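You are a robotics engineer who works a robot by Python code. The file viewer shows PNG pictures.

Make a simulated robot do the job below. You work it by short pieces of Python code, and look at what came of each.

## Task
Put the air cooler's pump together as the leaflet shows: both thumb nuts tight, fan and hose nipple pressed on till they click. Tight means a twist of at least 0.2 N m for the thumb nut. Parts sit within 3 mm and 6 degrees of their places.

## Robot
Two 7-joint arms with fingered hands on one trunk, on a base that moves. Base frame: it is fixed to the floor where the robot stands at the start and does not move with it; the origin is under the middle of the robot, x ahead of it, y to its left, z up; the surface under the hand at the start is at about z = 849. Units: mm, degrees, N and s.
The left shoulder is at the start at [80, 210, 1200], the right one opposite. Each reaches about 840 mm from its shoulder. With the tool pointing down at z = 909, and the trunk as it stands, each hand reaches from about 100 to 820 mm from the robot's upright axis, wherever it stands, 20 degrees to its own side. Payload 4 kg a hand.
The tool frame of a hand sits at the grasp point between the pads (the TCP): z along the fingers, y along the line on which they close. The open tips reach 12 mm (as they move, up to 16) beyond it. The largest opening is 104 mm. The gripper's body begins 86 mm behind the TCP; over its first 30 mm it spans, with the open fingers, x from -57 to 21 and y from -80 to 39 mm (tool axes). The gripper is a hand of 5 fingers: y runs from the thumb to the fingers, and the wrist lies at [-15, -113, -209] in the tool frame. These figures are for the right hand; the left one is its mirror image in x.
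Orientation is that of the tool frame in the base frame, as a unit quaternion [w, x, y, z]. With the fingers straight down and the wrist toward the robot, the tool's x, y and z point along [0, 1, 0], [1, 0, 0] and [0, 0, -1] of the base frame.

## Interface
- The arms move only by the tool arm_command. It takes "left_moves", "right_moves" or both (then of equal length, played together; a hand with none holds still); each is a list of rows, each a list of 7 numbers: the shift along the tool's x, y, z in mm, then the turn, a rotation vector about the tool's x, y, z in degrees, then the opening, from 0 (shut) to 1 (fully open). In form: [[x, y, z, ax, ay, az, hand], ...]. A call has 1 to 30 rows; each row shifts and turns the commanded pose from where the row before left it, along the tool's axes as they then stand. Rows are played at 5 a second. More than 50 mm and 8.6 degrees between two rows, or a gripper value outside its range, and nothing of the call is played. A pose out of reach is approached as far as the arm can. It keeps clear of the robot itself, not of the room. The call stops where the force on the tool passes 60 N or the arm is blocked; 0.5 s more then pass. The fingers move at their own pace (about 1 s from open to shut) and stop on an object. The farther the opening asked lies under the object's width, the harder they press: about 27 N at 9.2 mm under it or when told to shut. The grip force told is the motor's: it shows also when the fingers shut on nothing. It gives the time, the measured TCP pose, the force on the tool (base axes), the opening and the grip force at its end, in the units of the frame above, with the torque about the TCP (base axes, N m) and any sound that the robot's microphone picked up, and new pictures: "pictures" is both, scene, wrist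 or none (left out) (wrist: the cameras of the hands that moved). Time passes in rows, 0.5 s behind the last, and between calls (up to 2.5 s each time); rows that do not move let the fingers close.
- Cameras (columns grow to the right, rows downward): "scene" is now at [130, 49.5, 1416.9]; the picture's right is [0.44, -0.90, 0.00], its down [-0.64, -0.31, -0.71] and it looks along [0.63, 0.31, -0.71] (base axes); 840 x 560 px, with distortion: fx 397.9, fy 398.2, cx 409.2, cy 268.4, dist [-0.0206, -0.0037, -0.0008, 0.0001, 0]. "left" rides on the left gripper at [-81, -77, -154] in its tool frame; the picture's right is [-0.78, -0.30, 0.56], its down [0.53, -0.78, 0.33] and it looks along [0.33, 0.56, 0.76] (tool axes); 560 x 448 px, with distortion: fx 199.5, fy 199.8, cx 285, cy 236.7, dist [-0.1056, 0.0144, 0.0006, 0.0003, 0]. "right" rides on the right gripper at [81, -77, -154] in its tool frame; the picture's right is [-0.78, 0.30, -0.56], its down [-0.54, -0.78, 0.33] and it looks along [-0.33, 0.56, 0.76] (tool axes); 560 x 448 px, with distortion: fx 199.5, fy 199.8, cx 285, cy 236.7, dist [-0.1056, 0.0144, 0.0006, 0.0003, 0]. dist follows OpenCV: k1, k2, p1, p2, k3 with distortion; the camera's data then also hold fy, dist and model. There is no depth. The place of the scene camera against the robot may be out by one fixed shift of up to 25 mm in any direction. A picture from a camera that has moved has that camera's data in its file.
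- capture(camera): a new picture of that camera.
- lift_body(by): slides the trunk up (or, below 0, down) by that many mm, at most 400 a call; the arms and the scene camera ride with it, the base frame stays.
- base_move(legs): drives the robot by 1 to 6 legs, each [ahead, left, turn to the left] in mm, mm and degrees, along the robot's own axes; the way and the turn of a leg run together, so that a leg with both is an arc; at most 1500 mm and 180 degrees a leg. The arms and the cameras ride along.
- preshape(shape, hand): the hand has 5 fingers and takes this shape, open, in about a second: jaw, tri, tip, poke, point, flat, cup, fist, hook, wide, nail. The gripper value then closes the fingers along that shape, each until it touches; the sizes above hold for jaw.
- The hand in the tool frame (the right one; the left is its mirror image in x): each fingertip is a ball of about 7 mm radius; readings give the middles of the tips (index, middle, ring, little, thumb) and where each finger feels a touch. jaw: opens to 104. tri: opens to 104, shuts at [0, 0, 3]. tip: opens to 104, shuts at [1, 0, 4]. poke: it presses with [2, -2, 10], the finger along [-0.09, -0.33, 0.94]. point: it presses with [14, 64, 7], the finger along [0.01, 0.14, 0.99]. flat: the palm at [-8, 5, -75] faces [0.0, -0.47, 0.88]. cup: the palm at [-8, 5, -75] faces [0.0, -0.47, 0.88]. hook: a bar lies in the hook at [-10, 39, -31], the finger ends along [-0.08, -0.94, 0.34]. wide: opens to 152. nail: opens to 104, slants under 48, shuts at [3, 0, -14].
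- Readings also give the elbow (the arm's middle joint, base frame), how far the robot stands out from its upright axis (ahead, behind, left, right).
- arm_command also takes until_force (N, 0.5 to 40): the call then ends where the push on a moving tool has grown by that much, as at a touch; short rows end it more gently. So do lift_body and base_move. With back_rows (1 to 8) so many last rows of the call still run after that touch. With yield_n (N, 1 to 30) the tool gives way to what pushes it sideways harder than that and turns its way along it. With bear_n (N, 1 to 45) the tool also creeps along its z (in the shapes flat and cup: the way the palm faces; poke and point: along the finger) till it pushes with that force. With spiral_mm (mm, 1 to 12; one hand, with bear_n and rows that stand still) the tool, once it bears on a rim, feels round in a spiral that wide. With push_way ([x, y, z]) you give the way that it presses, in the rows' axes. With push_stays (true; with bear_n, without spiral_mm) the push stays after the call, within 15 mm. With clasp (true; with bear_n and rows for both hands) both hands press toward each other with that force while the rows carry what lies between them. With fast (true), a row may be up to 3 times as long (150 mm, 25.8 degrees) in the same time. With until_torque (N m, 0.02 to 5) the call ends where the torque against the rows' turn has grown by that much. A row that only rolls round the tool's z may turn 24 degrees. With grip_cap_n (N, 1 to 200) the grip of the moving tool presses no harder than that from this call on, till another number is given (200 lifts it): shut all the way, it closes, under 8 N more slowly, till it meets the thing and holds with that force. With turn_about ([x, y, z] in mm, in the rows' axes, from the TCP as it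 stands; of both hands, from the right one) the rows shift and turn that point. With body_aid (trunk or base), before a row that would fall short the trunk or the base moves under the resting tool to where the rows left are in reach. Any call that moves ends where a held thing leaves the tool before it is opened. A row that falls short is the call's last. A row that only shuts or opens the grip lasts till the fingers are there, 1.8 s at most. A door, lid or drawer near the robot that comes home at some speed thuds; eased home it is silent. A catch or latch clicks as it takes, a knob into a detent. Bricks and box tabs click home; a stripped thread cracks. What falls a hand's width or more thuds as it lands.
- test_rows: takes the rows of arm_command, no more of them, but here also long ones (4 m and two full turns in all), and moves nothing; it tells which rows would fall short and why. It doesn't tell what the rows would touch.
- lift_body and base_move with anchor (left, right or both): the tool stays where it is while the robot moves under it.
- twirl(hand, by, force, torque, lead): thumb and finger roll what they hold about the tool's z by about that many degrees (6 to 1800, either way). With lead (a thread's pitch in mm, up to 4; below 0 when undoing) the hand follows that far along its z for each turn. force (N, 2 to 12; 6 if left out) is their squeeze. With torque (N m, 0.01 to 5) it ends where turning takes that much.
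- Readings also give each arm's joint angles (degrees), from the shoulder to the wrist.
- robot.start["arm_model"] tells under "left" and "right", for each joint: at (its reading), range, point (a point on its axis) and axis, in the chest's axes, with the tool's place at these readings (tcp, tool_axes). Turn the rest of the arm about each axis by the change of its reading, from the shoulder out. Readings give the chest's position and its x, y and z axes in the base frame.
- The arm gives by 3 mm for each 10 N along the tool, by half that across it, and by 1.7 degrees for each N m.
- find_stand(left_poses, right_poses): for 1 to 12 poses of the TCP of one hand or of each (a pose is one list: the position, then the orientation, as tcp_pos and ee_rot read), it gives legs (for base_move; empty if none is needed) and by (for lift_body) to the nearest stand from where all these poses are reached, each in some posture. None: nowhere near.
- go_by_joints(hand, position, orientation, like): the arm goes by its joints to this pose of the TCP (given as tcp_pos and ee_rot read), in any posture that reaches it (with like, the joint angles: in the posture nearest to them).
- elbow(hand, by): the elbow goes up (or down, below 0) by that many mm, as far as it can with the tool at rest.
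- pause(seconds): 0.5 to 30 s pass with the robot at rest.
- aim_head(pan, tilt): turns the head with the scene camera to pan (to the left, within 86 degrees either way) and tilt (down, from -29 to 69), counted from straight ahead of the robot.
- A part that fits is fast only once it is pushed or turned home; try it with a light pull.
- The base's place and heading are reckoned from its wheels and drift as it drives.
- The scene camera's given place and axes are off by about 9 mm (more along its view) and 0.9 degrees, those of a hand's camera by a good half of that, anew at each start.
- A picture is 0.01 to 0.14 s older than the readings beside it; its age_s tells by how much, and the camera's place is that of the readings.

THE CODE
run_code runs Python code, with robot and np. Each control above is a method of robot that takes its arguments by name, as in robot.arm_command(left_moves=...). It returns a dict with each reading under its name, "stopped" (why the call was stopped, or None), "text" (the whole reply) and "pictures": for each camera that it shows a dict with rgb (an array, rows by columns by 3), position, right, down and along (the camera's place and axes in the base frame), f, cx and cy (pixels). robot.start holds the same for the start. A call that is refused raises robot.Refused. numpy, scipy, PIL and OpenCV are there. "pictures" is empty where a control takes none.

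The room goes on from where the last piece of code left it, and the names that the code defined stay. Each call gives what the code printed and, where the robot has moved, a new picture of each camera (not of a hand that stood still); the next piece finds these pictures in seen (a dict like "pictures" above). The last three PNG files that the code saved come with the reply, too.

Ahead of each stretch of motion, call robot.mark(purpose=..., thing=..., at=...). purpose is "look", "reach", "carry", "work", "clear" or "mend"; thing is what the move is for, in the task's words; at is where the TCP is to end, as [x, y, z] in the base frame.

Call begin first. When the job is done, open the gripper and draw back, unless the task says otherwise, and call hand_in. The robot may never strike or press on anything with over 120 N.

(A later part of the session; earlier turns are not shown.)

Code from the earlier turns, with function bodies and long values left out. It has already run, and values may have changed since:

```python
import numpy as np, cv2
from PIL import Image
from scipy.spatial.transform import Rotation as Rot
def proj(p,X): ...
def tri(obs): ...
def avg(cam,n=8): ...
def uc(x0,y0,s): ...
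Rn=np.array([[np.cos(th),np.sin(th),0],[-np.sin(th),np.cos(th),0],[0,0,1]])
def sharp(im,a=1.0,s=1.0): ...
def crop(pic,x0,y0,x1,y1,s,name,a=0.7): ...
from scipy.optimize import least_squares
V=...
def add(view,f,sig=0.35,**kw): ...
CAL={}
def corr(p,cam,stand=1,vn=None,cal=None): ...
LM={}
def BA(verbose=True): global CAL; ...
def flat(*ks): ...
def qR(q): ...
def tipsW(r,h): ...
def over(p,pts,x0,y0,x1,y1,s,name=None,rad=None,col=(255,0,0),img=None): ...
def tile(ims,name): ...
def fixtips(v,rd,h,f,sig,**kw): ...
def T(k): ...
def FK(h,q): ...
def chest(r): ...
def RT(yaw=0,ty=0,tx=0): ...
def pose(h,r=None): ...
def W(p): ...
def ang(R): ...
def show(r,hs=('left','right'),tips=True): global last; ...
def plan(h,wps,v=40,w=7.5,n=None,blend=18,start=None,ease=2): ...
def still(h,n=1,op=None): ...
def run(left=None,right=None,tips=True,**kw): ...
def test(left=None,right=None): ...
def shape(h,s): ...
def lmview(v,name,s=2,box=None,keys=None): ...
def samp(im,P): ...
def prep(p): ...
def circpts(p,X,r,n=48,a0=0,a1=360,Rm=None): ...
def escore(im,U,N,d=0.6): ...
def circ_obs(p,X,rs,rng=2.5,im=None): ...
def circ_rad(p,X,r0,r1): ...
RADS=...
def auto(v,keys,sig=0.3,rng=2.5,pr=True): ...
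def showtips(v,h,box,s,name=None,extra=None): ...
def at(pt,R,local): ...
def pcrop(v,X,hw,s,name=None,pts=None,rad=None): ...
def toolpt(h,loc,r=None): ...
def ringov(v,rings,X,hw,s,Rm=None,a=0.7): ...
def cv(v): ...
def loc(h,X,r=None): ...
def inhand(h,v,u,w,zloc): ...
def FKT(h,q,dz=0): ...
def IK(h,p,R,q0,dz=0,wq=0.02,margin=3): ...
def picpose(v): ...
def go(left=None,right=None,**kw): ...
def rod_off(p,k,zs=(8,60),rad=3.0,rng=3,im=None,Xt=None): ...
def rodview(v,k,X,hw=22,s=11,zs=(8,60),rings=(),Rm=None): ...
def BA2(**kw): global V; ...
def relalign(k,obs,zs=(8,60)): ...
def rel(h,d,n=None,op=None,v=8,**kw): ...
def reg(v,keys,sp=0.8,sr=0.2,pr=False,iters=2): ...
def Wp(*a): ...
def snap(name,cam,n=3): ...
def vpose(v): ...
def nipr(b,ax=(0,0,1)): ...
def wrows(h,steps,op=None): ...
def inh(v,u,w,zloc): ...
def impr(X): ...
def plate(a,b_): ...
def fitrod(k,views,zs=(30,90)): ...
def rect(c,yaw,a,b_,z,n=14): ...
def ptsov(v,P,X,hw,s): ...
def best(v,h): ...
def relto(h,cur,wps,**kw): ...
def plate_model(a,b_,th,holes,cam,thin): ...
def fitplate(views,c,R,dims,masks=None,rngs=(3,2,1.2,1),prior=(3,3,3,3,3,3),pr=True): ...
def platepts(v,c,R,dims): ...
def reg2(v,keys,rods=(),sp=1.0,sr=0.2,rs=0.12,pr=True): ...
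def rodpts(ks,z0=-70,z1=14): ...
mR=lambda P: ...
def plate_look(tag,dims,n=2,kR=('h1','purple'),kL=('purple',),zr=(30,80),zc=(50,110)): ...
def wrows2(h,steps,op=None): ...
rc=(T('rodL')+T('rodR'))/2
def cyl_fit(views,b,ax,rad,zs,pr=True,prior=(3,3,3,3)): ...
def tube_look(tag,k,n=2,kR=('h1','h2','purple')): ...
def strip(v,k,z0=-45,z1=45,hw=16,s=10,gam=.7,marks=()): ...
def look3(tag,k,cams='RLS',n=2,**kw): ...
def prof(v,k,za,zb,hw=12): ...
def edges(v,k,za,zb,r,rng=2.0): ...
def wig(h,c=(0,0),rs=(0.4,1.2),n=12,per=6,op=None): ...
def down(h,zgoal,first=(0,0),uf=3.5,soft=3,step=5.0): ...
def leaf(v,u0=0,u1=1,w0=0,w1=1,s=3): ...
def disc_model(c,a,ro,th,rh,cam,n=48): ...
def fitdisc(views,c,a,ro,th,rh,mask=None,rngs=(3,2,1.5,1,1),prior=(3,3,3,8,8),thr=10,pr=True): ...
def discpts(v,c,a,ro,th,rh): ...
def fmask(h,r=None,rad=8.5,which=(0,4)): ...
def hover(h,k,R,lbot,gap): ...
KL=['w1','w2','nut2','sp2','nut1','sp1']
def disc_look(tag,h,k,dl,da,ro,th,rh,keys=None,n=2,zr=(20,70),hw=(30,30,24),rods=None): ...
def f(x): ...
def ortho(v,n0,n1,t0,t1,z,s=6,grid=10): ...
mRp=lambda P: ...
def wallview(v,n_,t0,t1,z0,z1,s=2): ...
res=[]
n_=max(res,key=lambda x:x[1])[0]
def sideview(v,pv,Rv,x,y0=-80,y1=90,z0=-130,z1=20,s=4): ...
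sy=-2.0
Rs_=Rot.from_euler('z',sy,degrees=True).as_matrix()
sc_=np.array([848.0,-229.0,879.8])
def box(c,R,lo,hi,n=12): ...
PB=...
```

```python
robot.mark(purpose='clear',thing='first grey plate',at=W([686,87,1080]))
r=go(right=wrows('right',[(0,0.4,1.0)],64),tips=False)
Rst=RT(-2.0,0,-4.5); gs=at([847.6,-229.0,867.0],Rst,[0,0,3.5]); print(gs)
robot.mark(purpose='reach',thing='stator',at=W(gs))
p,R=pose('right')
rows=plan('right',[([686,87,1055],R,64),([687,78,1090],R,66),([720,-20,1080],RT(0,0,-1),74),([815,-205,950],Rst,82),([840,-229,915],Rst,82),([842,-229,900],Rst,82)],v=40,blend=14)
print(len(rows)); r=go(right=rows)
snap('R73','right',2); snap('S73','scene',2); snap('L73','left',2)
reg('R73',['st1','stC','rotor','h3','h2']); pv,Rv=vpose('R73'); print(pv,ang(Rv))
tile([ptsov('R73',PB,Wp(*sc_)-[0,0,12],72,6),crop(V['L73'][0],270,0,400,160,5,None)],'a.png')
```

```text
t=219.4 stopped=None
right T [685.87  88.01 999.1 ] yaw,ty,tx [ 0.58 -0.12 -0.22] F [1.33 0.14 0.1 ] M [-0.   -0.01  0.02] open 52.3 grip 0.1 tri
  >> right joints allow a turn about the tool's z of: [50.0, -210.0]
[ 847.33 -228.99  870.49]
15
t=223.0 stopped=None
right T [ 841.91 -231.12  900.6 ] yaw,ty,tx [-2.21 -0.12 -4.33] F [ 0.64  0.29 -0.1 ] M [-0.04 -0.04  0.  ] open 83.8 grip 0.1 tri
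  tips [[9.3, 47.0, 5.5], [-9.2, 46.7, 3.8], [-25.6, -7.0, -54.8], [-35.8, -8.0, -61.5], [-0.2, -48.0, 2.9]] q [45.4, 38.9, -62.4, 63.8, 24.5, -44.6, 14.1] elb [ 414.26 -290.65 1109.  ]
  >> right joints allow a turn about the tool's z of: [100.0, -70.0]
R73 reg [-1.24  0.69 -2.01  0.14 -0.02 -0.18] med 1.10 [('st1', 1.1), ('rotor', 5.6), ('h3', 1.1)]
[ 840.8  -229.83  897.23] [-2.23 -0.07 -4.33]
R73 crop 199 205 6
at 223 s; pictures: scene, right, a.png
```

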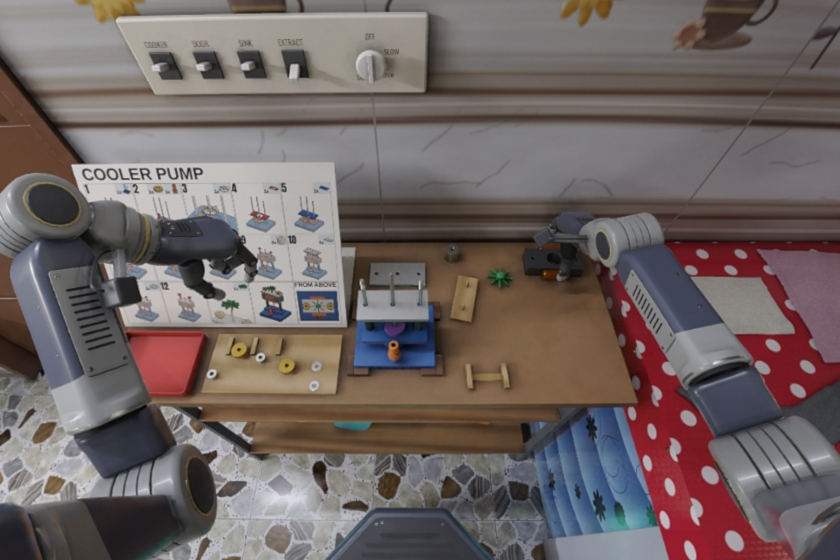

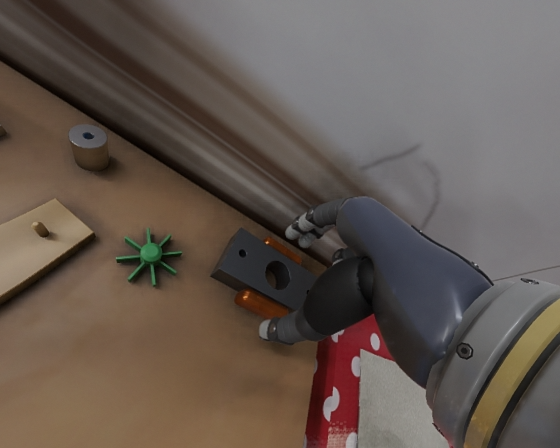

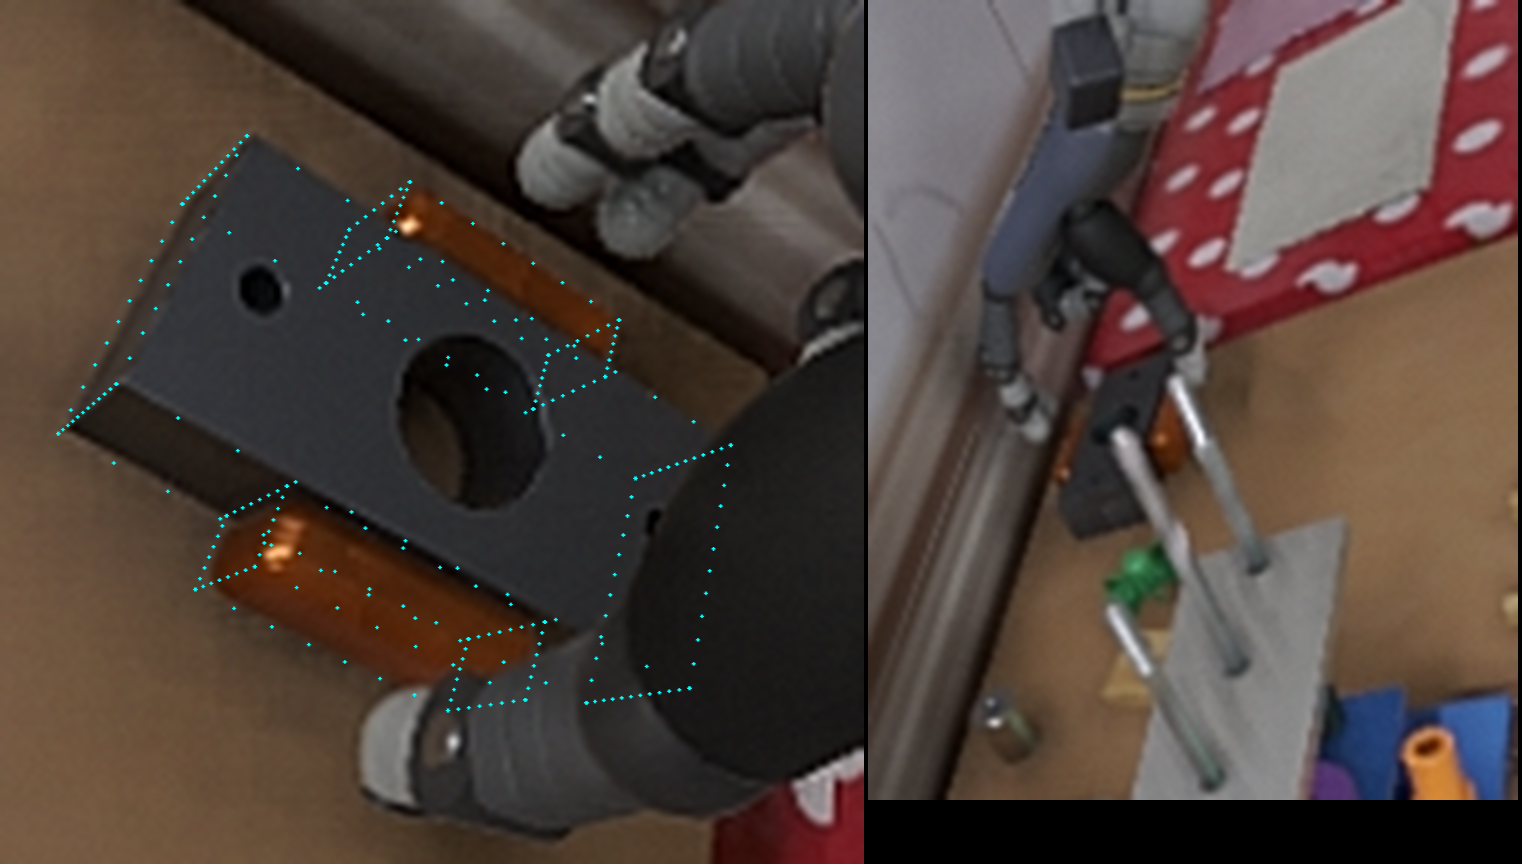

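```python
reg('R73',['st1','stC']); pv,Rv=vpose('R73'); print(pv,ang(Rv), proj(cv('R73'),LM['rotor']))
cur=best('R73','right'); d=gs-cur; print(d)
r=go(right=wrows('right',[(d[0]*.6,d[1]*.6,-3),(d[0]*.4,d[1]*.4,-4)]+[(0,0,(d[2]+7)/5)]*5),until_force=3)
snap('R74','right',2); reg('R74',['st1','stC']); pv,Rv=vpose('R74'); print(pv,ang(Rv))
Image.fromarray(crop(V['R74'][0],200,190,380,370,5,None)).save('a.png')
```

```text
R73 reg [-2.43  0.83 -0.    0.08  0.16  0.03] med 0.35 []
[ 839.55 -228.94  898.95] [-2.02 -0.06 -4.13] [[ 86.44 133.91]]
[  6.95   0.71 -29.04]
t=224.7 stopped=None
right T [ 848.87 -229.34  871.7 ] yaw,ty,tx [-2.21 -0.28 -4.3 ] F [ 0.54  0.01 -0.5 ] M [-0.01 -0.03  0.  ] open 83.8 grip 0.0 tri
  tips [[9.2, 48.1, 4.0], [-9.4, 48.4, 3.9], [-25.6, -7.0, -54.8], [-35.8, -8.0, -61.5], [-0.2, -48.0, 2.9]] q [42.3, 38.8, -61.7, 57.0, 24.7, -39.2, 13.7] elb [ 421.5  -282.68 1109.6 ]
  >> right joints allow a turn about the tool's z of: [90.0, -60.0]
R74 reg [-3.99  1.25 -0.07  0.07  0.14  0.04] med 0.26 []
[ 845.06 -227.94  872.26] [-2.08  0.01 -4.32]
at 225 s; pictures: scene, right, a.png
```

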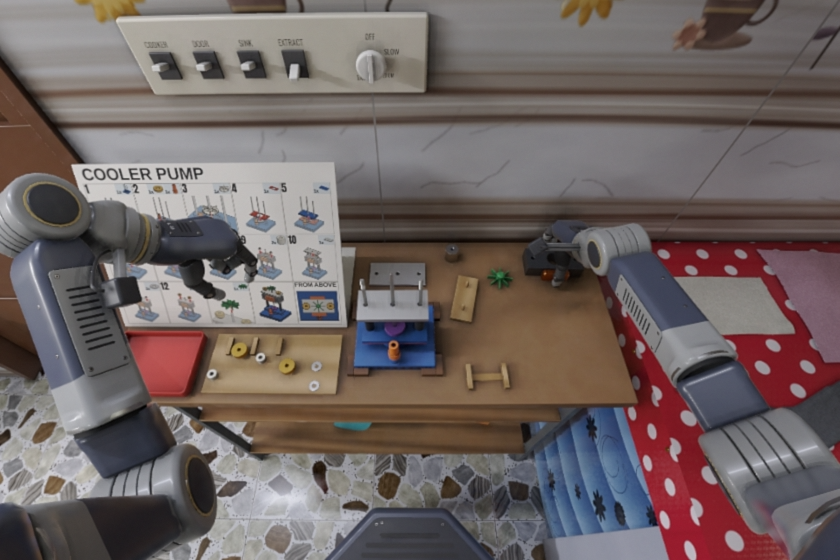

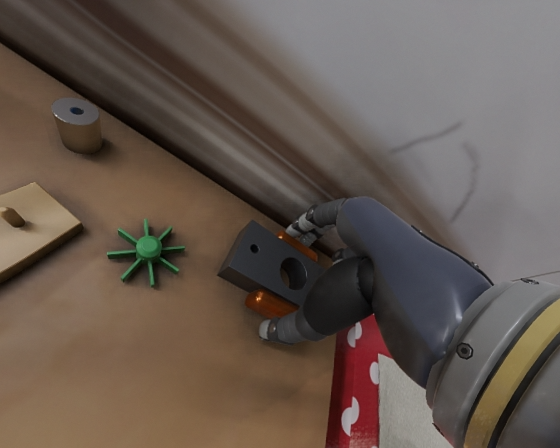

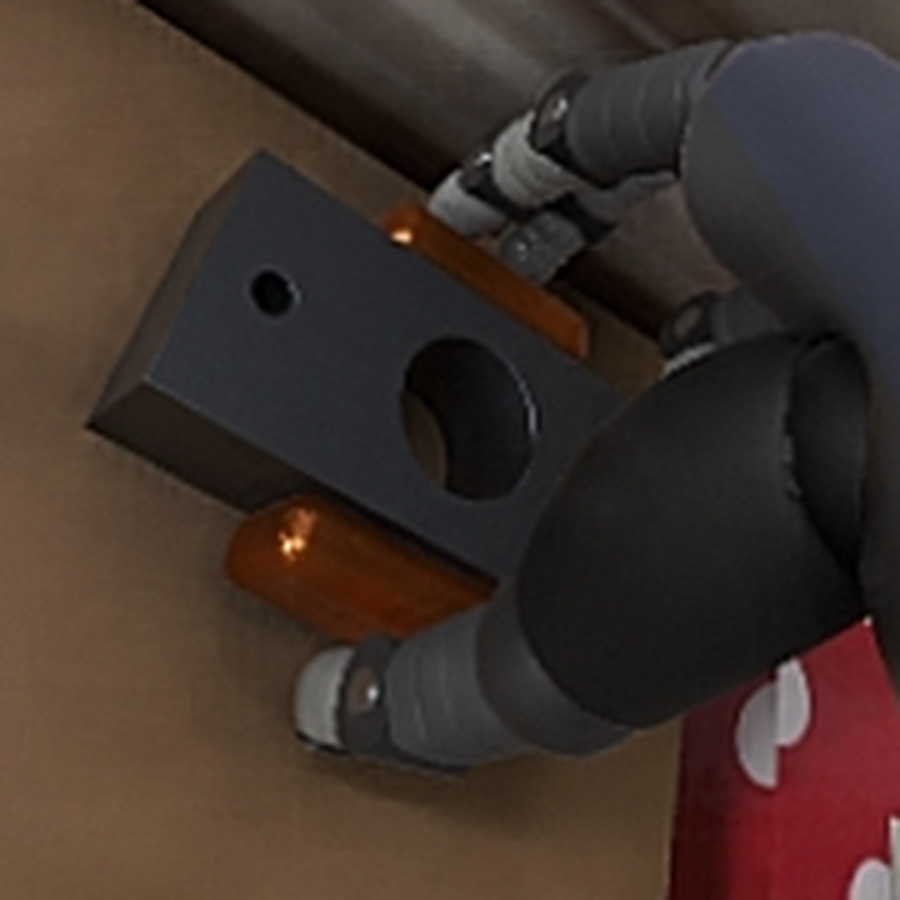

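```python
r=go(right=wrows('right',[(1.0,-0.9,-1.5)])+still('right',1,0),grip_cap_n=18)
robot.mark(purpose='carry',thing='stator onto the studs',at=W([684.3,87,1075]))
r=go(right=wrows('right',[(0,0,4),(-1,0,9),(-4,0,14),(-5,0,14)]))
snap('R75','right',3); snap('S75','scene',2); snap('L75','left',2)
Image.fromarray(crop(V['R75'][0],200,190,380,370,5,None)).save('a.png')
```

```text
t=225.8 stopped=None
right T [ 848.66 -231.61  869.6 ] yaw,ty,tx [-2.21 -0.28 -4.3 ] F [1.57 1.34 0.1 ] M [-0.01  0.04  0.05] open 76.2 grip 18.5 tri
  tips [[9.3, 45.0, 5.1], [-9.0, 44.9, 3.7], [-25.3, -6.8, -57.7], [-35.8, -7.8, -64.5], [0.2, -44.7, 2.4]] q [42.1, 39.0, -61.6, 56.3, 25.1, -38.7, 13.4] elb [ 419.44 -284.48 1108.9 ]
  >> right_touch: [[9.2, 39.8, 5.0], [-9.2, 40.6, 2.3], -, -, [-0.4, -38.0, 3.5]]
  >> right joints allow a turn about the tool's z of: [90.0, -60.0]
t=227.1 stopped=None
right T [ 838.5  -232.52  908.9 ] yaw,ty,tx [-2.22 -0.03 -4.26] F [-0.21  0.29 -6.8 ] M [ 0.01 -0.   -0.01] open 75.3 grip 17.8 tri
  tips [[8.7, 44.1, 4.1], [-10.3, 44.1, 3.2], [-25.3, -4.3, -65.1], [-37.1, -5.5, -69.6], [0.2, -44.7, 2.4]] q [46.8, 38.8, -62.8, 66.3, 24.3, -46.4, 14.3] elb [ 408.95 -293.16 1106.9 ]
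  >> right_touch: [[9.7, 39.3, 4.3], [-9.2, 38.7, 4.3], -, -, [0.3, -38.8, 4.3]]
  >> right joints allow a turn about the tool's z of: [110.0, -80.0]
at 227 s; pictures: scene, right, a.png
```

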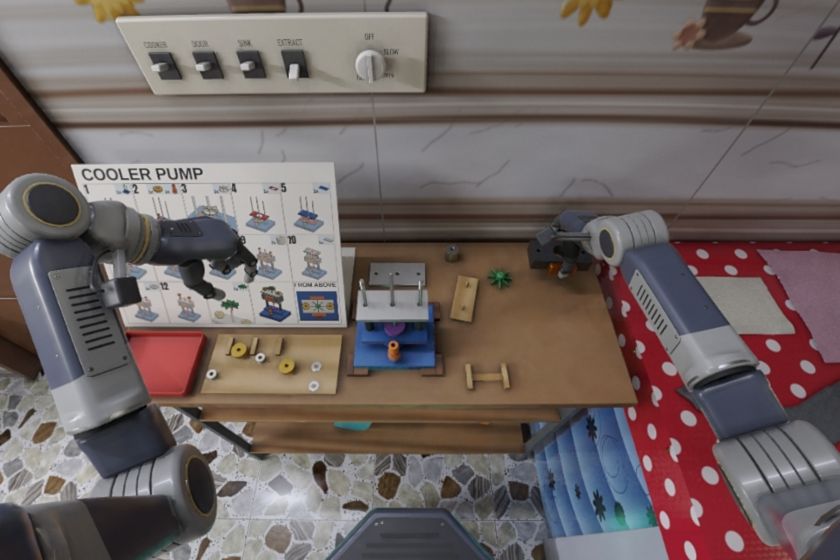

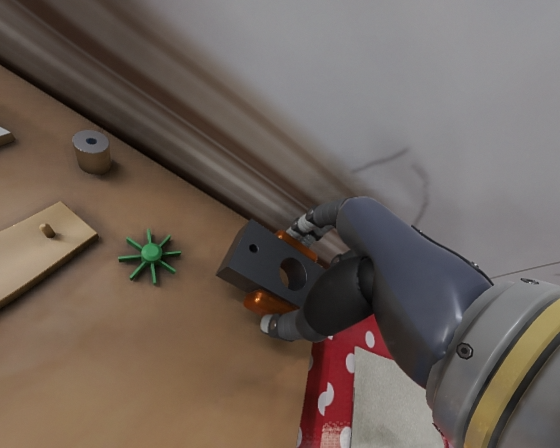

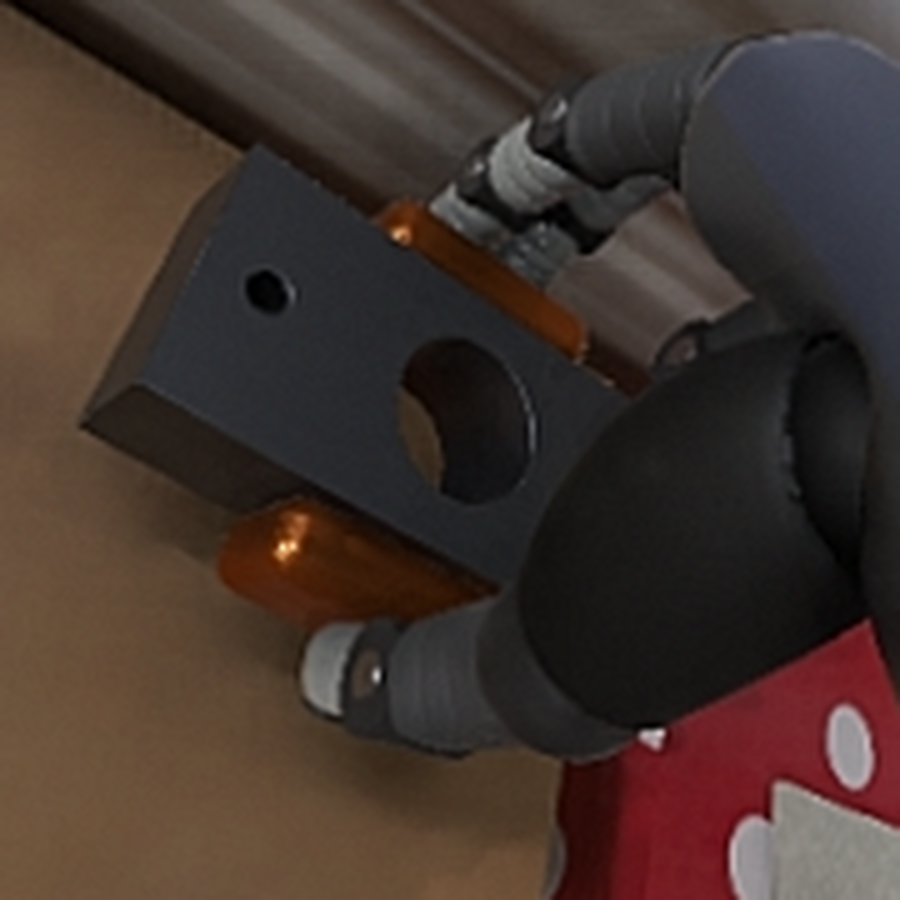

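```python
u=uc(200,190,5)
def pnp(v,obs,x0,pr=True):
    pc=cv(v)
    def f(x):
        R_=Rot.from_rotvec(np.radians(x[3:])).as_matrix(); return np.ravel([proj(pc,Rn.T@(x[:3]+R_@np.array(k)))[0]-u(*o) for k,o in obs.items()])
    s=least_squares(f,x0); c=s.x[:3]; R_=Rot.from_rotvec(np.radians(s.x[3:])).as_matrix(); pv,Rv=vpose(v)
    if pr: print(v,s.x,'res',np.round(s.fun,1),'in tool',Rv.T@(c-pv))
    return Rv.T@(c-pv),Rv.T@R_,R_
K=[(24,54.7,0),(-24,54.7,0),(-24,54.7,-28.5),(24,54.7,-28.5),(0,43,0),(0,0,0)]
a74=pnp('R74',dict(zip(K,[(261,146),(146,379),(85,426),(196,212),(273,292),(470,419)])),[848,-229,880,0,0,-2])
a75=pnp('R75',dict(zip(K,[(257,143),(140,383),(78,427),(191,211),(268,292),(467,421)])),[838,-231,920,0,0,-2])
pv,Rv=vpose('R74'); cl0,Rl0=Rv.T@(sc_-pv),Rv.T@Rs_
dR=a75[1]@a74[1].T; cl=cl0+(a75[0]-a74[0]); Rl=dR@Rl0; print(cl0,cl,Rot.from_matrix(dR).as_rotvec(degrees=True))
Rh=Rot.from_euler('z',0.7,degrees=True).as_matrix()@Rl.T; print(ang(Rh))
```

```text
R74 [ 846.77 -228.5   881.59    0.72   -0.65   -2.04] res [ 0.5  0.2  0.1  0.1 -0.3 -0.  -0.   0.1 -0.5 -0.1  0.1 -0.3] in tool [-0.5   2.43 -9.18]
R75 [ 838.32 -231.73  917.67    0.99   -0.96   -1.88] res [ 0.5  0.4  0.  -0.1 -0.3  0.1 -0.1 -0.2 -0.4  0.   0.2 -0.4] in tool [  0.51   1.31 -10.21]
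[-0.95  3.54 -7.3 ] [ 0.05  2.42 -8.33] [-0.37  0.48 -0.24]
[ 0.38 -0.45 -3.95]
at 227 s; pictures: none, as the robot has not moved
```

```python
cl=np.array([0.2,1.9,-9.2]); Rh=RT(0.45,-0.5,-4.0); tgt=at([rc[0],rc[1],1043.4+6+28.5],Rh,cl); print(tgt)
rows=plan('right',[([815,-205,975],Rst),([735,-40,1100],Rh),([tgt[0]+3,tgt[1]-8,1103],Rh),(tgt+[0,0,16],Rh),(tgt,Rh)],v=32,blend=12,ease=3)
print(len(rows)); r=go(right=rows)
for c,k in (('right','R'),('left','L'),('scene','S')): snap(k+'76',c,2)
tile([strip('L76',k,z0=-50,z1=50,hw=18,s=11) for k in ('rodL','rodC','rodR')]+[strip('S76','rodL',z0=-50,z1=50,hw=18,s=11)],'b.png')
tile([crop(V['L76'][0],250,10,410,170,5,None),crop(V['R76'][0],190,190,350,350,5,None)],'a.png')
```

```text
[ 683.12   86.86 1068.59]
18
t=231.8 stopped=None
right T [ 682.6    87.52 1069.3 ] yaw,ty,tx [ 0.44 -0.67 -4.08] F [-0.63  0.02 -5.6 ] M [ 0.01 -0.   -0.04] open 74.5 grip 18.1 tri
  tips [[8.7, 42.8, 3.3], [-10.3, 44.1, 3.2], [-25.5, -4.4, -65.4], [-37.7, -4.7, -70.2], [-0.8, -44.1, 2.9]] q [5.8, 45.2, -66.7, 102.0, 5.1, -100.4, 62.9] elb [ 502.19 -188.22 1132.8 ]
  >> right_touch: [[8.7, 39.1, 4.4], [-9.5, 38.9, 4.4], -, -, [-1.3, -39.6, 3.7]]
  >> right joints allow a turn about the tool's z of: [20.0, -230.0]
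L76 right of picture = (n,t) [-0.84 -0.54]
L76 right of picture = (n,t) [-0.89 -0.46]
L76 right of picture = (n,t) [-0.91 -0.41]
S76 right of picture = (n,t) [ 0.22 -0.97]
at 232 s; pictures: scene, right, b.png, a.png
```

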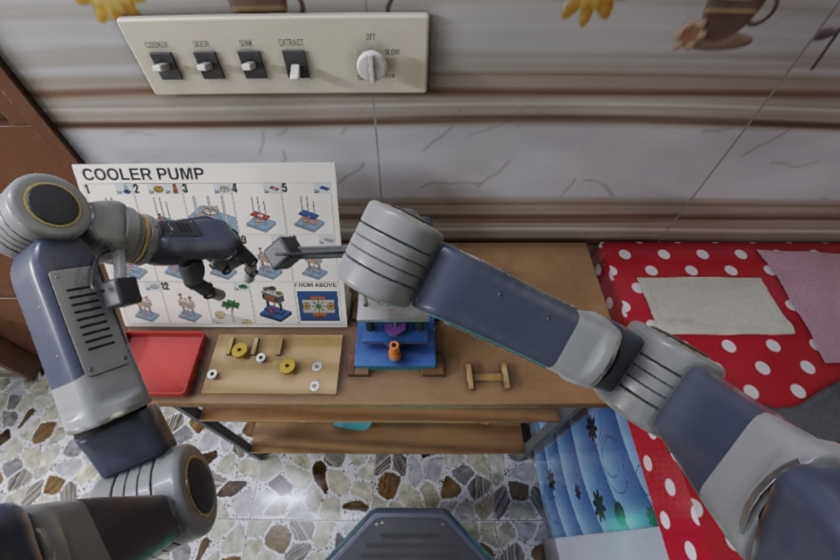

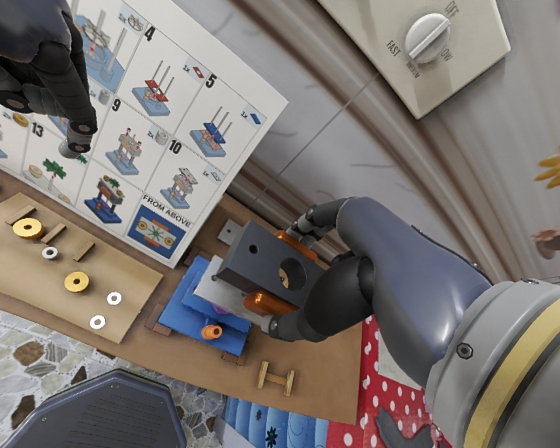

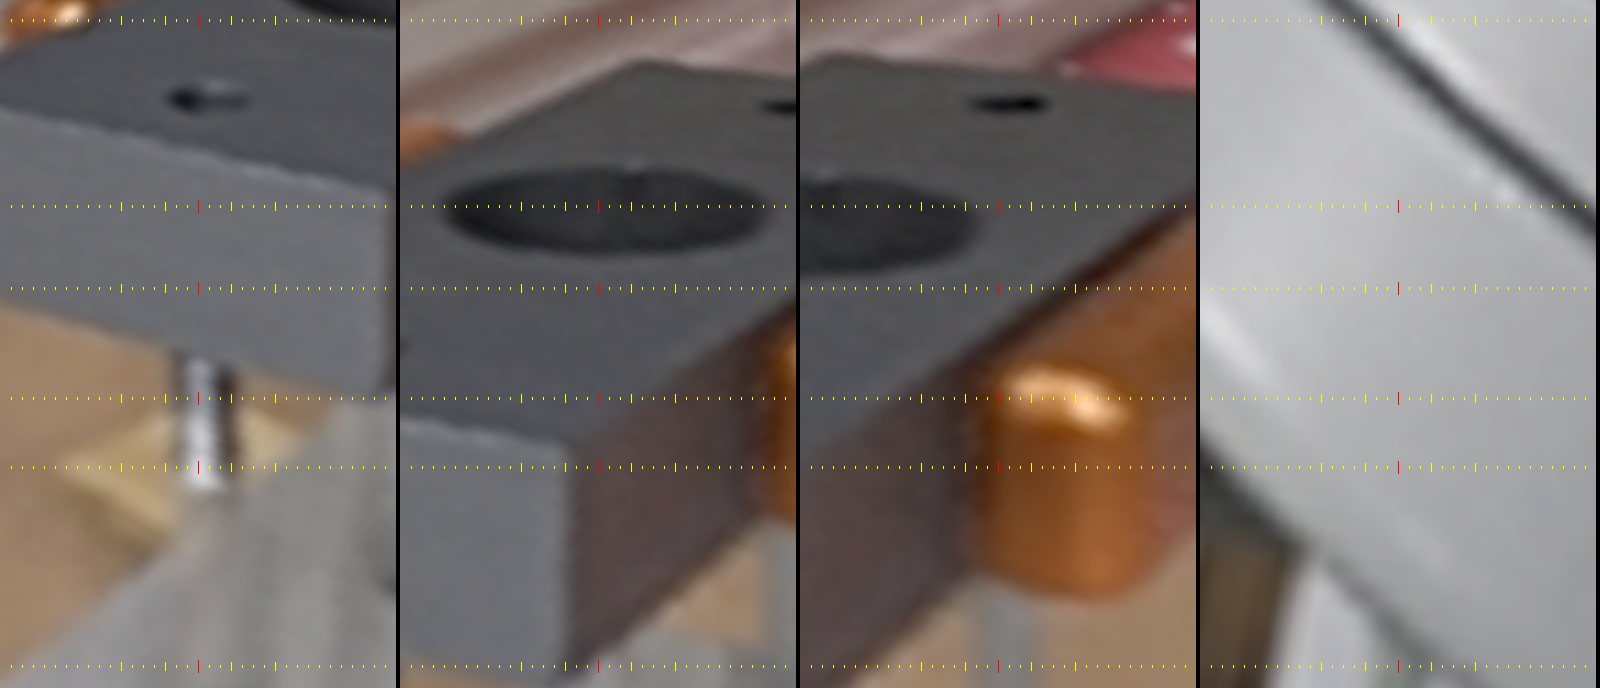

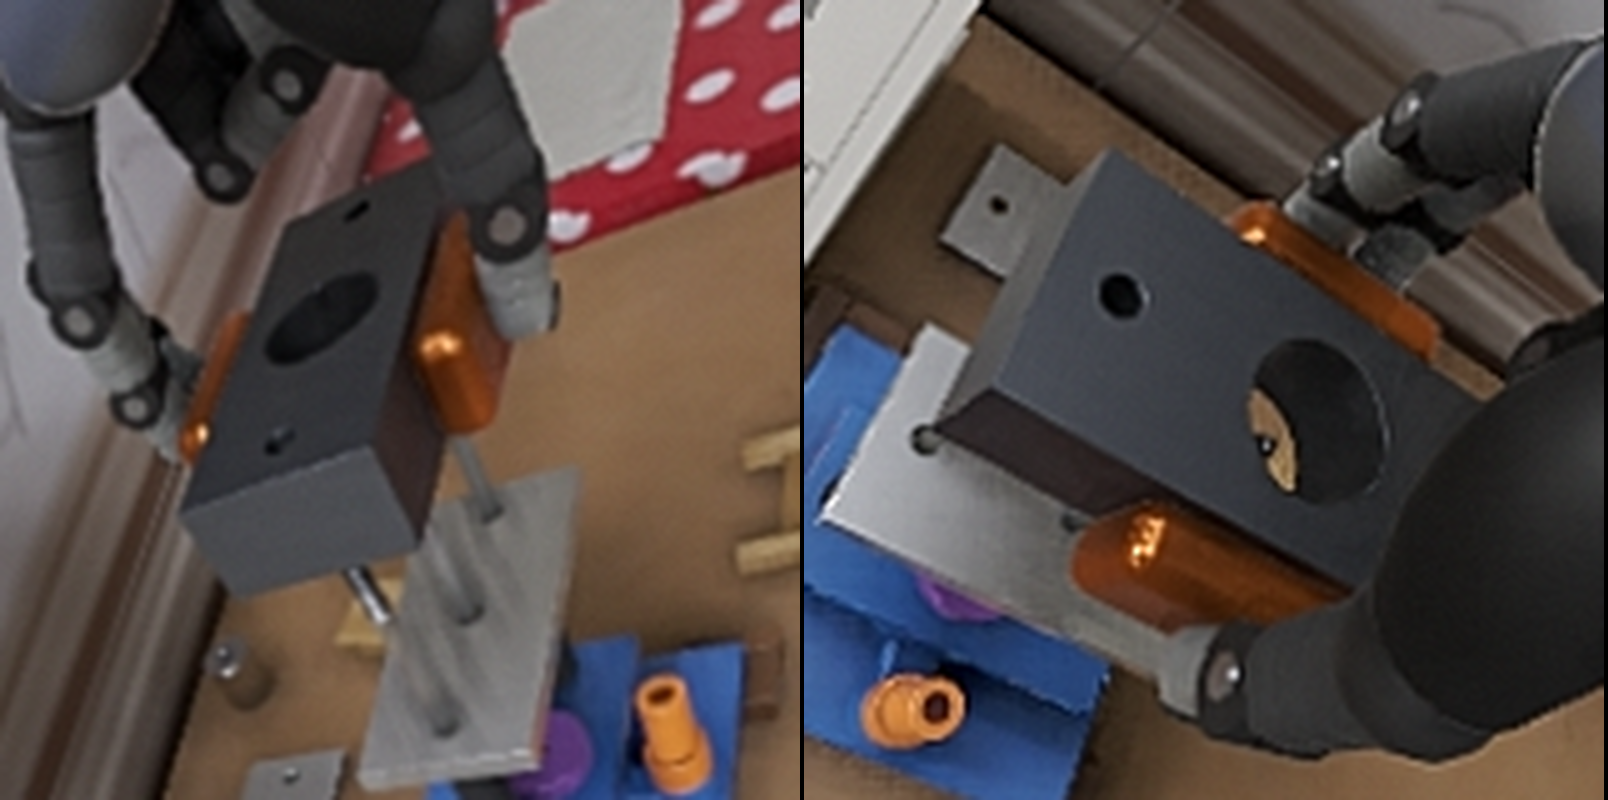

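```python
tile([strip('R76',k,z0=-100,z1=55,hw=20,s=9) for k in ('rodL','rodC')]+[strip('S76','rodR',z0=-100,z1=55,hw=20,s=9)],'a.png')
reg('R76',KL+['h1']); reg2('L76',KL,[('rodL',(6,20))])
pv,Rv=vpose('R76'); print(pv,ang(Rv)); c0,R0_=pv+Rv@cl,Rv@Rl; print(c0-rc,Rot.from_matrix(R0_).as_rotvec(degrees=True))
SD=(54.7,24,28.5,[(43,3.7),(-43,3.7),(0,14.5)],False)
mk={'R76':lambda P:(P[:,1]>-16)&~((np.abs(P[:,0])>23)&(P[:,1]<30)),'L76':lambda P:~((np.abs(P[:,0])>23)&(P[:,1]<36))}
c1,R1=fitplate(['R76','L76'],c0,R0_,SD,mk,prior=(2,2,2,1,1,1))
for y,k in ((43,'rodL'),(-43,'rodR')): print(c1+R1@[0,y,-28.5]-T(k))
tile([ptsov('R76',platepts('R76',c1,R1,SD),Wp(*c1)+Wp(0,15,-10),55,7),ptsov('L76',platepts('L76',c1,R1,SD),Wp(*c1)-[0,0,15],55,7)],'b.png')
```

```text
R76 right of picture = (n,t) [-0.42 -0.91]
R76 right of picture = (n,t) [-0.69 -0.72]
S76 right of picture = (n,t) [-0.04 -1.  ]
R76 reg [-3.1   2.71 -1.27 -0.14 -0.06 -0.25] med 0.39 [('sp2', 1.1), ('nut1', 1.7), ('sp1', 1.2)]
L76 reg [-1.96 -0.43 -0.65  0.29 -0.03 -0.17] med 0.38 [('w1', 1.1), ('w2', 0.8)] rods [-0.06]
[ 680.4    89.59 1068.51] [ 0.12 -0.95 -4.11]
[-2.74  2.8  34.41] [-0.5  -0.16  0.41]
fit c [ 679.95   90.2  1078.69] rot(n,t,z) [ 0.86 -0.88  0.09] npts [59, 88] med 0.19
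[-3.53  3.42  7.46]
[-4.43  3.53  6.11]
R76 crop 218 214 7
L76 crop 264 29 7
at 232 s; pictures: a.png, b.png
```

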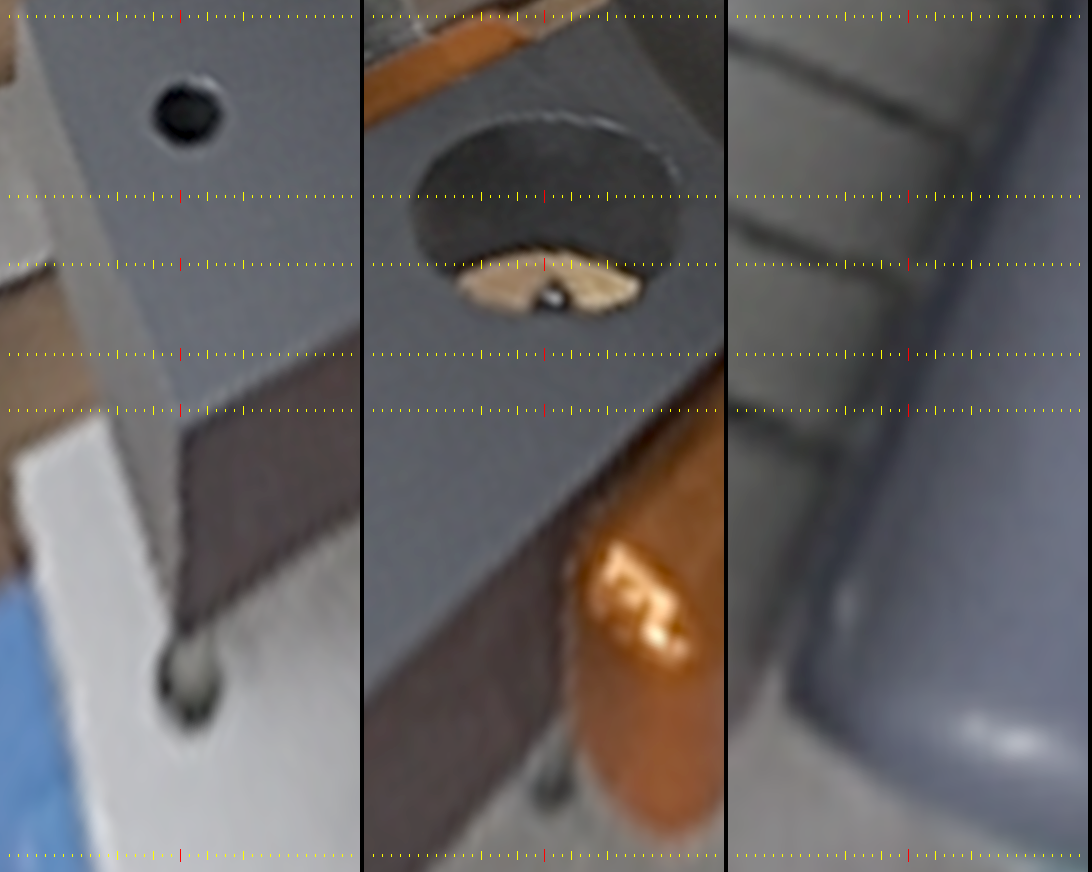

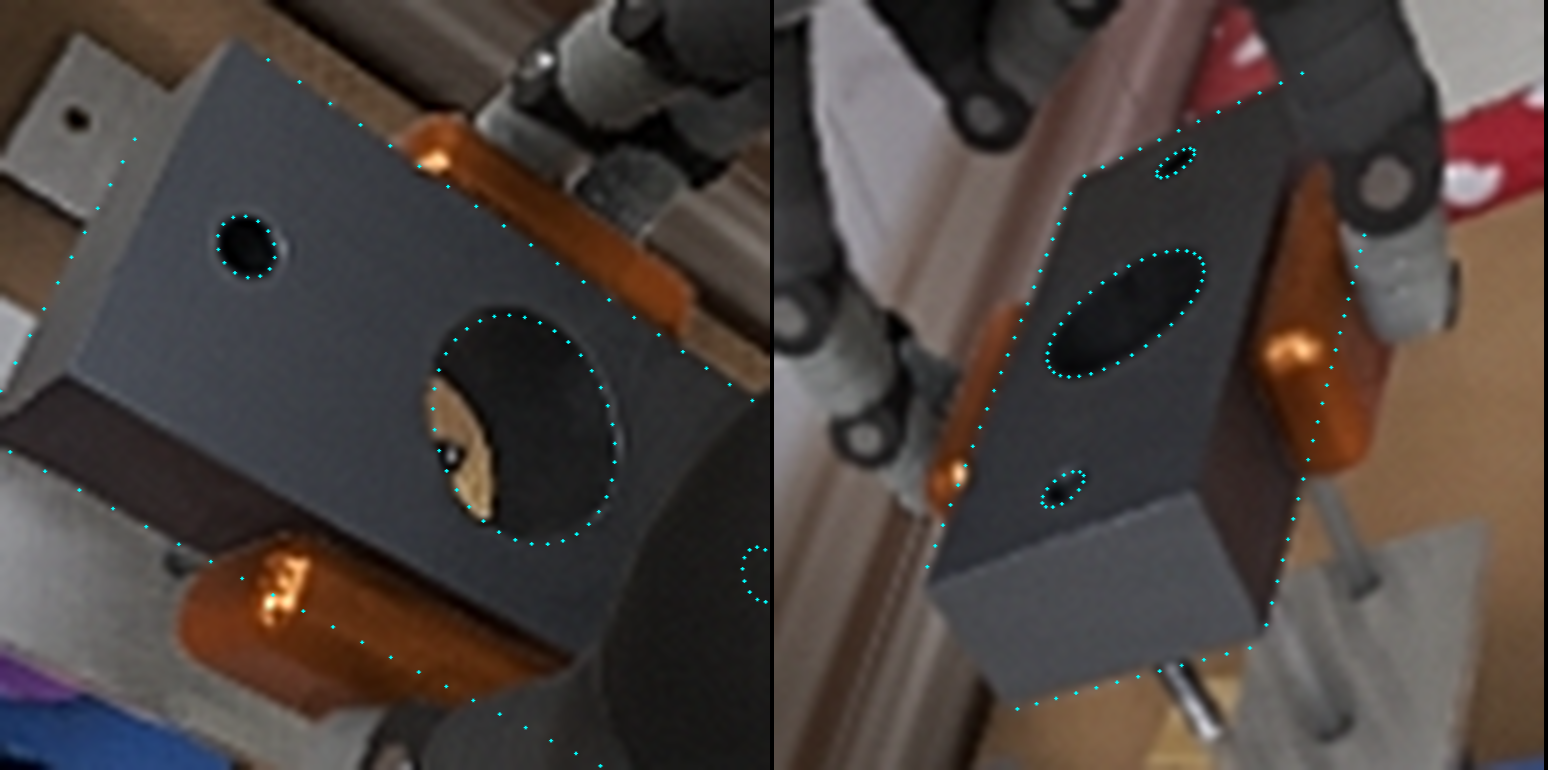

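```python
def box_edges(b,a,th,holes,cam,step=3.):
    lo=np.array([-b,-a,-th]); hi=np.array([b,a,0.]); P=[];Tn=[]
    for ax in range(3):
        o=[i for i in range(3) if i!=ax]
        for s0 in (0,1):
            for s1 in (0,1):
                q=np.zeros(3); q[o[0]]=(lo,hi)[s0][o[0]]; q[o[1]]=(lo,hi)[s1][o[1]]
                f0=(cam[o[0]]-q[o[0]])*(2*s0-1); f1=(cam[o[1]]-q[o[1]])*(2*s1-1)
                if f0<=0 and f1<=0: continue
                for s_ in np.arange(lo[ax]+2.5,hi[ax]-2,step):
                    q=q.copy(); q[ax]=s_; P.append(q); Tn.append(np.eye(3)[ax])
    for y,r_ in holes:
        for an in np.linspace(0,2*np.pi,12 if r_<6 else 32,endpoint=False):
            P.append(np.array([r_*np.cos(an),y+r_*np.sin(an),0])); Tn.append(np.array([-np.sin(an),np.cos(an),0]))
    return np.array(P),np.array(Tn)
def hidden(cam,Q,boxes):
    """Q (T frame) hidden by boxes (c,R,lo,hi)"""
    h=np.zeros(len(Q),bool)
    for c,R,lo,hi in boxes:
        o=R.T@(cam-c); D=(Q-c)@R-o
        with np.errstate(divide='ignore',invalid='ignore'):
            t1=(np.array(lo)-o)/D; t2=(np.array(hi)-o)/D
        a=np.minimum(t1,t2).max(1); b=np.maximum(t1,t2).min(1); h|=(a<b)&(a<0.985)&(b>0)
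    return h
def joint(views,objs,rods,occ,keys={},rngs=(2.5,1.6,1.1,1.0),sp=1.0,sr=0.15,extra=None):
    """objs: dict(c,R,dims,prior,mask(v,P),occ); rods: (k,z0,z1) relative to the tip"""
    nv=len(views); no=len(objs); x=np.zeros(6*nv+6*no+2); ims={v:prep(V[v][0]) for v in views}
    pri=np.r_[np.tile([sp]*3+[sr]*3,nv),np.concatenate([o['prior'] for o in objs]),[.4,.4]]
    def cam(x,i):
        v=views[i]; p,c_,st=V[v]; cal=dict(CAL); cal[v]=x[6*i:6*i+6]; return corr(p,c_,st,v,cal)
    def op(x,j):
        e=x[6*nv+6*j:6*nv+6*j+6]; return objs[j]['c']+e[:3],Rot.from_rotvec(np.radians(e[3:])).as_matrix()@objs[j]['R']
    def world(x,j,P):
        if j<0: return P+np.r_[x[-2:],0]
        c,R=op(x,j); return c+P@R.T
    for rng in rngs:
        data=[];lm=[]
        for i,v in enumerate(views):
            p=cam(x,i); cp=Rn@p['position']; items=[]
            bx=[[(*op(x,j),lo,hi) for lo,hi in o['occ']] for j,o in enumerate(objs)]
            for j,o in enumerate(objs):
                c,R=op(x,j); a,b,th,holes=o['dims'][:4]; P,Tn=box_edges(b,a,th,holes,R.T@(cp-c))
                ok=~hidden(cp,world(x,j,P),sum([bx[k] if k!=j else bx[k][1:] for k in range(no)],[])+occ)&o['mask'](v,P); items.append((j,P,Tn,ok,1.))
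            for k,z0,z1 in rods:
                e=np.cross(T(k)-cp,[0,0,1.]); e/=np.linalg.norm(e); Z=np.arange(z0,z1,2.); A=T(k)+np.outer(Z,[0,0,1]); P=np.vstack([A+3*e,A-3*e])
                items.append((-1,P,np.tile([0,0,1.],(len(P),1)),~hidden(cp,P,sum(bx,[])+occ),1.))
            for j,P,Tn,ok,w in items:
                U=proj(p,world(x,j,P)@Rn); t_=proj(p,world(x,j,P+.05*Tn)@Rn)-U; t_/=np.linalg.norm(t_,axis=1)[:,None]; N=np.c_[t_[:,1],-t_[:,0]]
                g=np.arange(-rng,rng+.01,.1); Q=U[None]+g[:,None,None]*N[None]
                G=np.linalg.norm(samp(ims[v],(Q+.6*N+.5)*4-.5)-samp(ims[v],(Q-.6*N+.5)*4-.5),axis=-1); ii=G.argmax(0); ok=ok&(G.max(0)>9)&(ii>0)&(ii<len(g)-1)
                if ok.any(): data.append((i,j,P[ok],(U+g[ii][:,None]*N)[ok],N[ok]))
            for k in keys.get(v,[]): lm.append((i,LM[k],circ_obs(p,LM[k],RADS[k],rng,ims[v])[0]))
        def f(x):
            ps=[cam(x,i) for i in range(nv)]
            return np.concatenate([((proj(ps[i],world(x,j,P)@Rn)-U)*N).sum(1)/.45 for i,j,P,U,N in data]+[(proj(ps[i],X)[0]-U)/.4 for i,X,U in lm]+[x/pri])
        s=least_squares(f,x,loss='soft_l1'); x=s.x
    for i,v in enumerate(views): CAL[v]=x[6*i:6*i+6]; print(v,CAL[v])
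    print('rods',x[-2:],'med %.2f'%(np.median(np.abs(s.fun))*.45),'sd',np.sqrt(np.diag(np.linalg.inv(s.jac.T@s.jac)))[6*nv:6*nv+6])
    out=[op(x,j) for j in range(no)]
    for c,R in out: print(' obj',c,Rot.from_matrix(R).as_rotvec(degrees=True))
    pts={v:np.vstack([world(x,j,P) for i2,j,P,U,N in data if i2==i])@Rn for i,v in enumerate(views)}
    return out,np.r_[x[-2:],0],pts
for v in ('R76','L76'): CAL.pop(v,None)
p_,R_=pose('right'); R07=Rot.from_euler('z',0.7,degrees=True).as_matrix()
stat=dict(c=p_+R_@cl,R=R_@Rl,dims=SD,prior=[2,2,2,1,1,1],occ=[((-24,-54.7,-28.5),(24,54.7,0)),((-39,-25,-26),(39,25,-3))],mask=lambda v,P:(P[:,1]>-16) if v[0]=='R' else ~((P[:,0]<-20)&(P[:,1]<-15)))
low=dict(c=np.array([rc[0],rc[1],975.5]),R=R07,dims=(56,26.5,7.5,[]),prior=[.6,.6,2,.2,.2,.6],occ=[((-26.5,-56,-7.5),(26.5,56,0))],mask=lambda v,P:(P[:,1]>-10) if v[0]=='R' else P[:,1]>-99)
out,ro,pts=joint(['R76','L76'],[stat,low],[('rodL',-62,-24),('rodC',-78,-5),('rodR',-62,-24)],[],keys={'R76':['w1','w2','nut2','h1'],'L76':KL})
for y,k in ((43,'rodL'),(-43,'rodR')): print(out[0][0]+out[0][1]@[0,y,-28.5]-T(k)-ro)
tile([ptsov('R76',pts['R76'],Wp(*out[0][0])+Wp(0,25,-25),62,6),ptsov('L76',pts['L76'],Wp(*out[0][0])-[0,0,40],70,6)],'b.png')
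```

```text
R76 [-0.04  1.   -0.56  0.12  0.35  0.11]
L76 [-0.22  0.37  0.06  0.07  0.24  0.14]
rods [-0.17  0.21] med 0.21 sd [0.41 0.43 0.66 0.14 0.2  0.14]
 obj [ 682.55   89.43 1078.54] [ 0.73 -1.22  1.05]
 obj [683.3   88.01 976.8 ] [ 0.03 -0.16  0.81]
[-1.32  2.38  7.21]
[-0.78  2.5   6.07]
R76 crop 193 205 6
L76 crop 257 30 6
at 232 s; pictures: b.png
```

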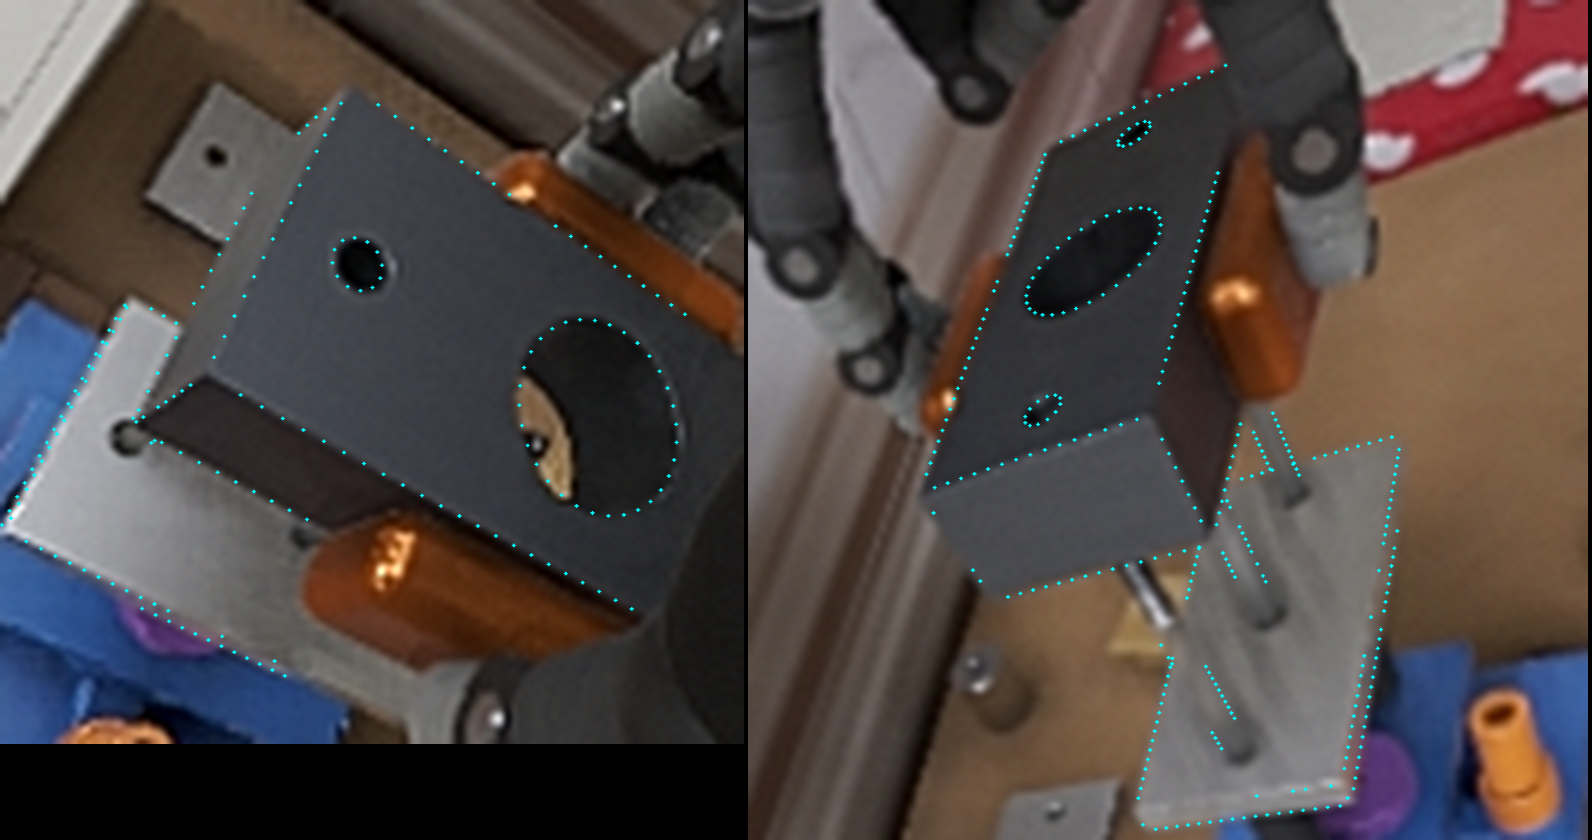

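```python
r=go(right=wrows2('right',[(1.2,-1.7,-3,-0.6,0.9,-0.25)]),tips=False)
def stat_look(tag):
    for c,k in (('right','R'),('left','L')): snap(k+tag,c,2)
    p_,R_=pose('right'); stat['c']=p_+R_@cl; stat['R']=R_@Rl
    out,ro,pts=joint(['R'+tag,'L'+tag],[stat,low],[('rodL',-62,-24),('rodC',-78,-5),('rodR',-62,-24)],[],keys={'R'+tag:['w1','w2','nut2','h1'],'L'+tag:KL})
    for y,k in ((43,'rodL'),(-43,'rodR')): print(out[0][0]+out[0][1]@[0,y,-28.5]-T(k)-ro)
    tile([strip('R'+tag,k,z0=-85,z1=50,hw=17,s=9) for k in ('rodL','rodC')]+[strip('L'+tag,k,z0=-85,z1=50,hw=17,s=9) for k in ('rodL','rodC','rodR')],'a.png')
low['c'][2]=976.5
stat_look('77')
```

```text
t=232.5 stopped=None
right T [ 685.23   84.84 1065.5 ] yaw,ty,tx [ 0.3  -1.32 -3.14] F [-0.36  0.46 -5.9 ] M [ 0.01 -0.   -0.02] open 74.5 grip 17.9 tri
  >> right_touch: [[8.9, 39.1, 4.8], [-9.5, 39.4, 4.3], -, -, [0.1, -39.2, 3.5]]
  >> right joints allow a turn about the tool's z of: [20.0, -230.0]
R77 [-1.31  0.81 -0.29  0.02  0.34  0.08]
L77 [-0.98  0.47 -0.47  0.07  0.09  0.07]
rods [ 0.6 -0.2] med 0.21 sd [0.57 0.4  0.66 0.15 0.21 0.14]
 obj [ 683.35   88.23 1075.04] [ 0.07 -0.42  1.06]
 obj [682.91  88.04 977.04] [ 0.3  -0.1   0.97]
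[-1.69  1.26  3.21]
[-1.15  1.37  3.05]
R77 right of picture = (n,t) [-0.44 -0.9 ]
R77 right of picture = (n,t) [-0.71 -0.7 ]
L77 right of picture = (n,t) [-0.84 -0.54]
L77 right of picture = (n,t) [-0.89 -0.47]
L77 right of picture = (n,t) [-0.91 -0.41]
at 232 s; pictures: scene, right, a.png
```

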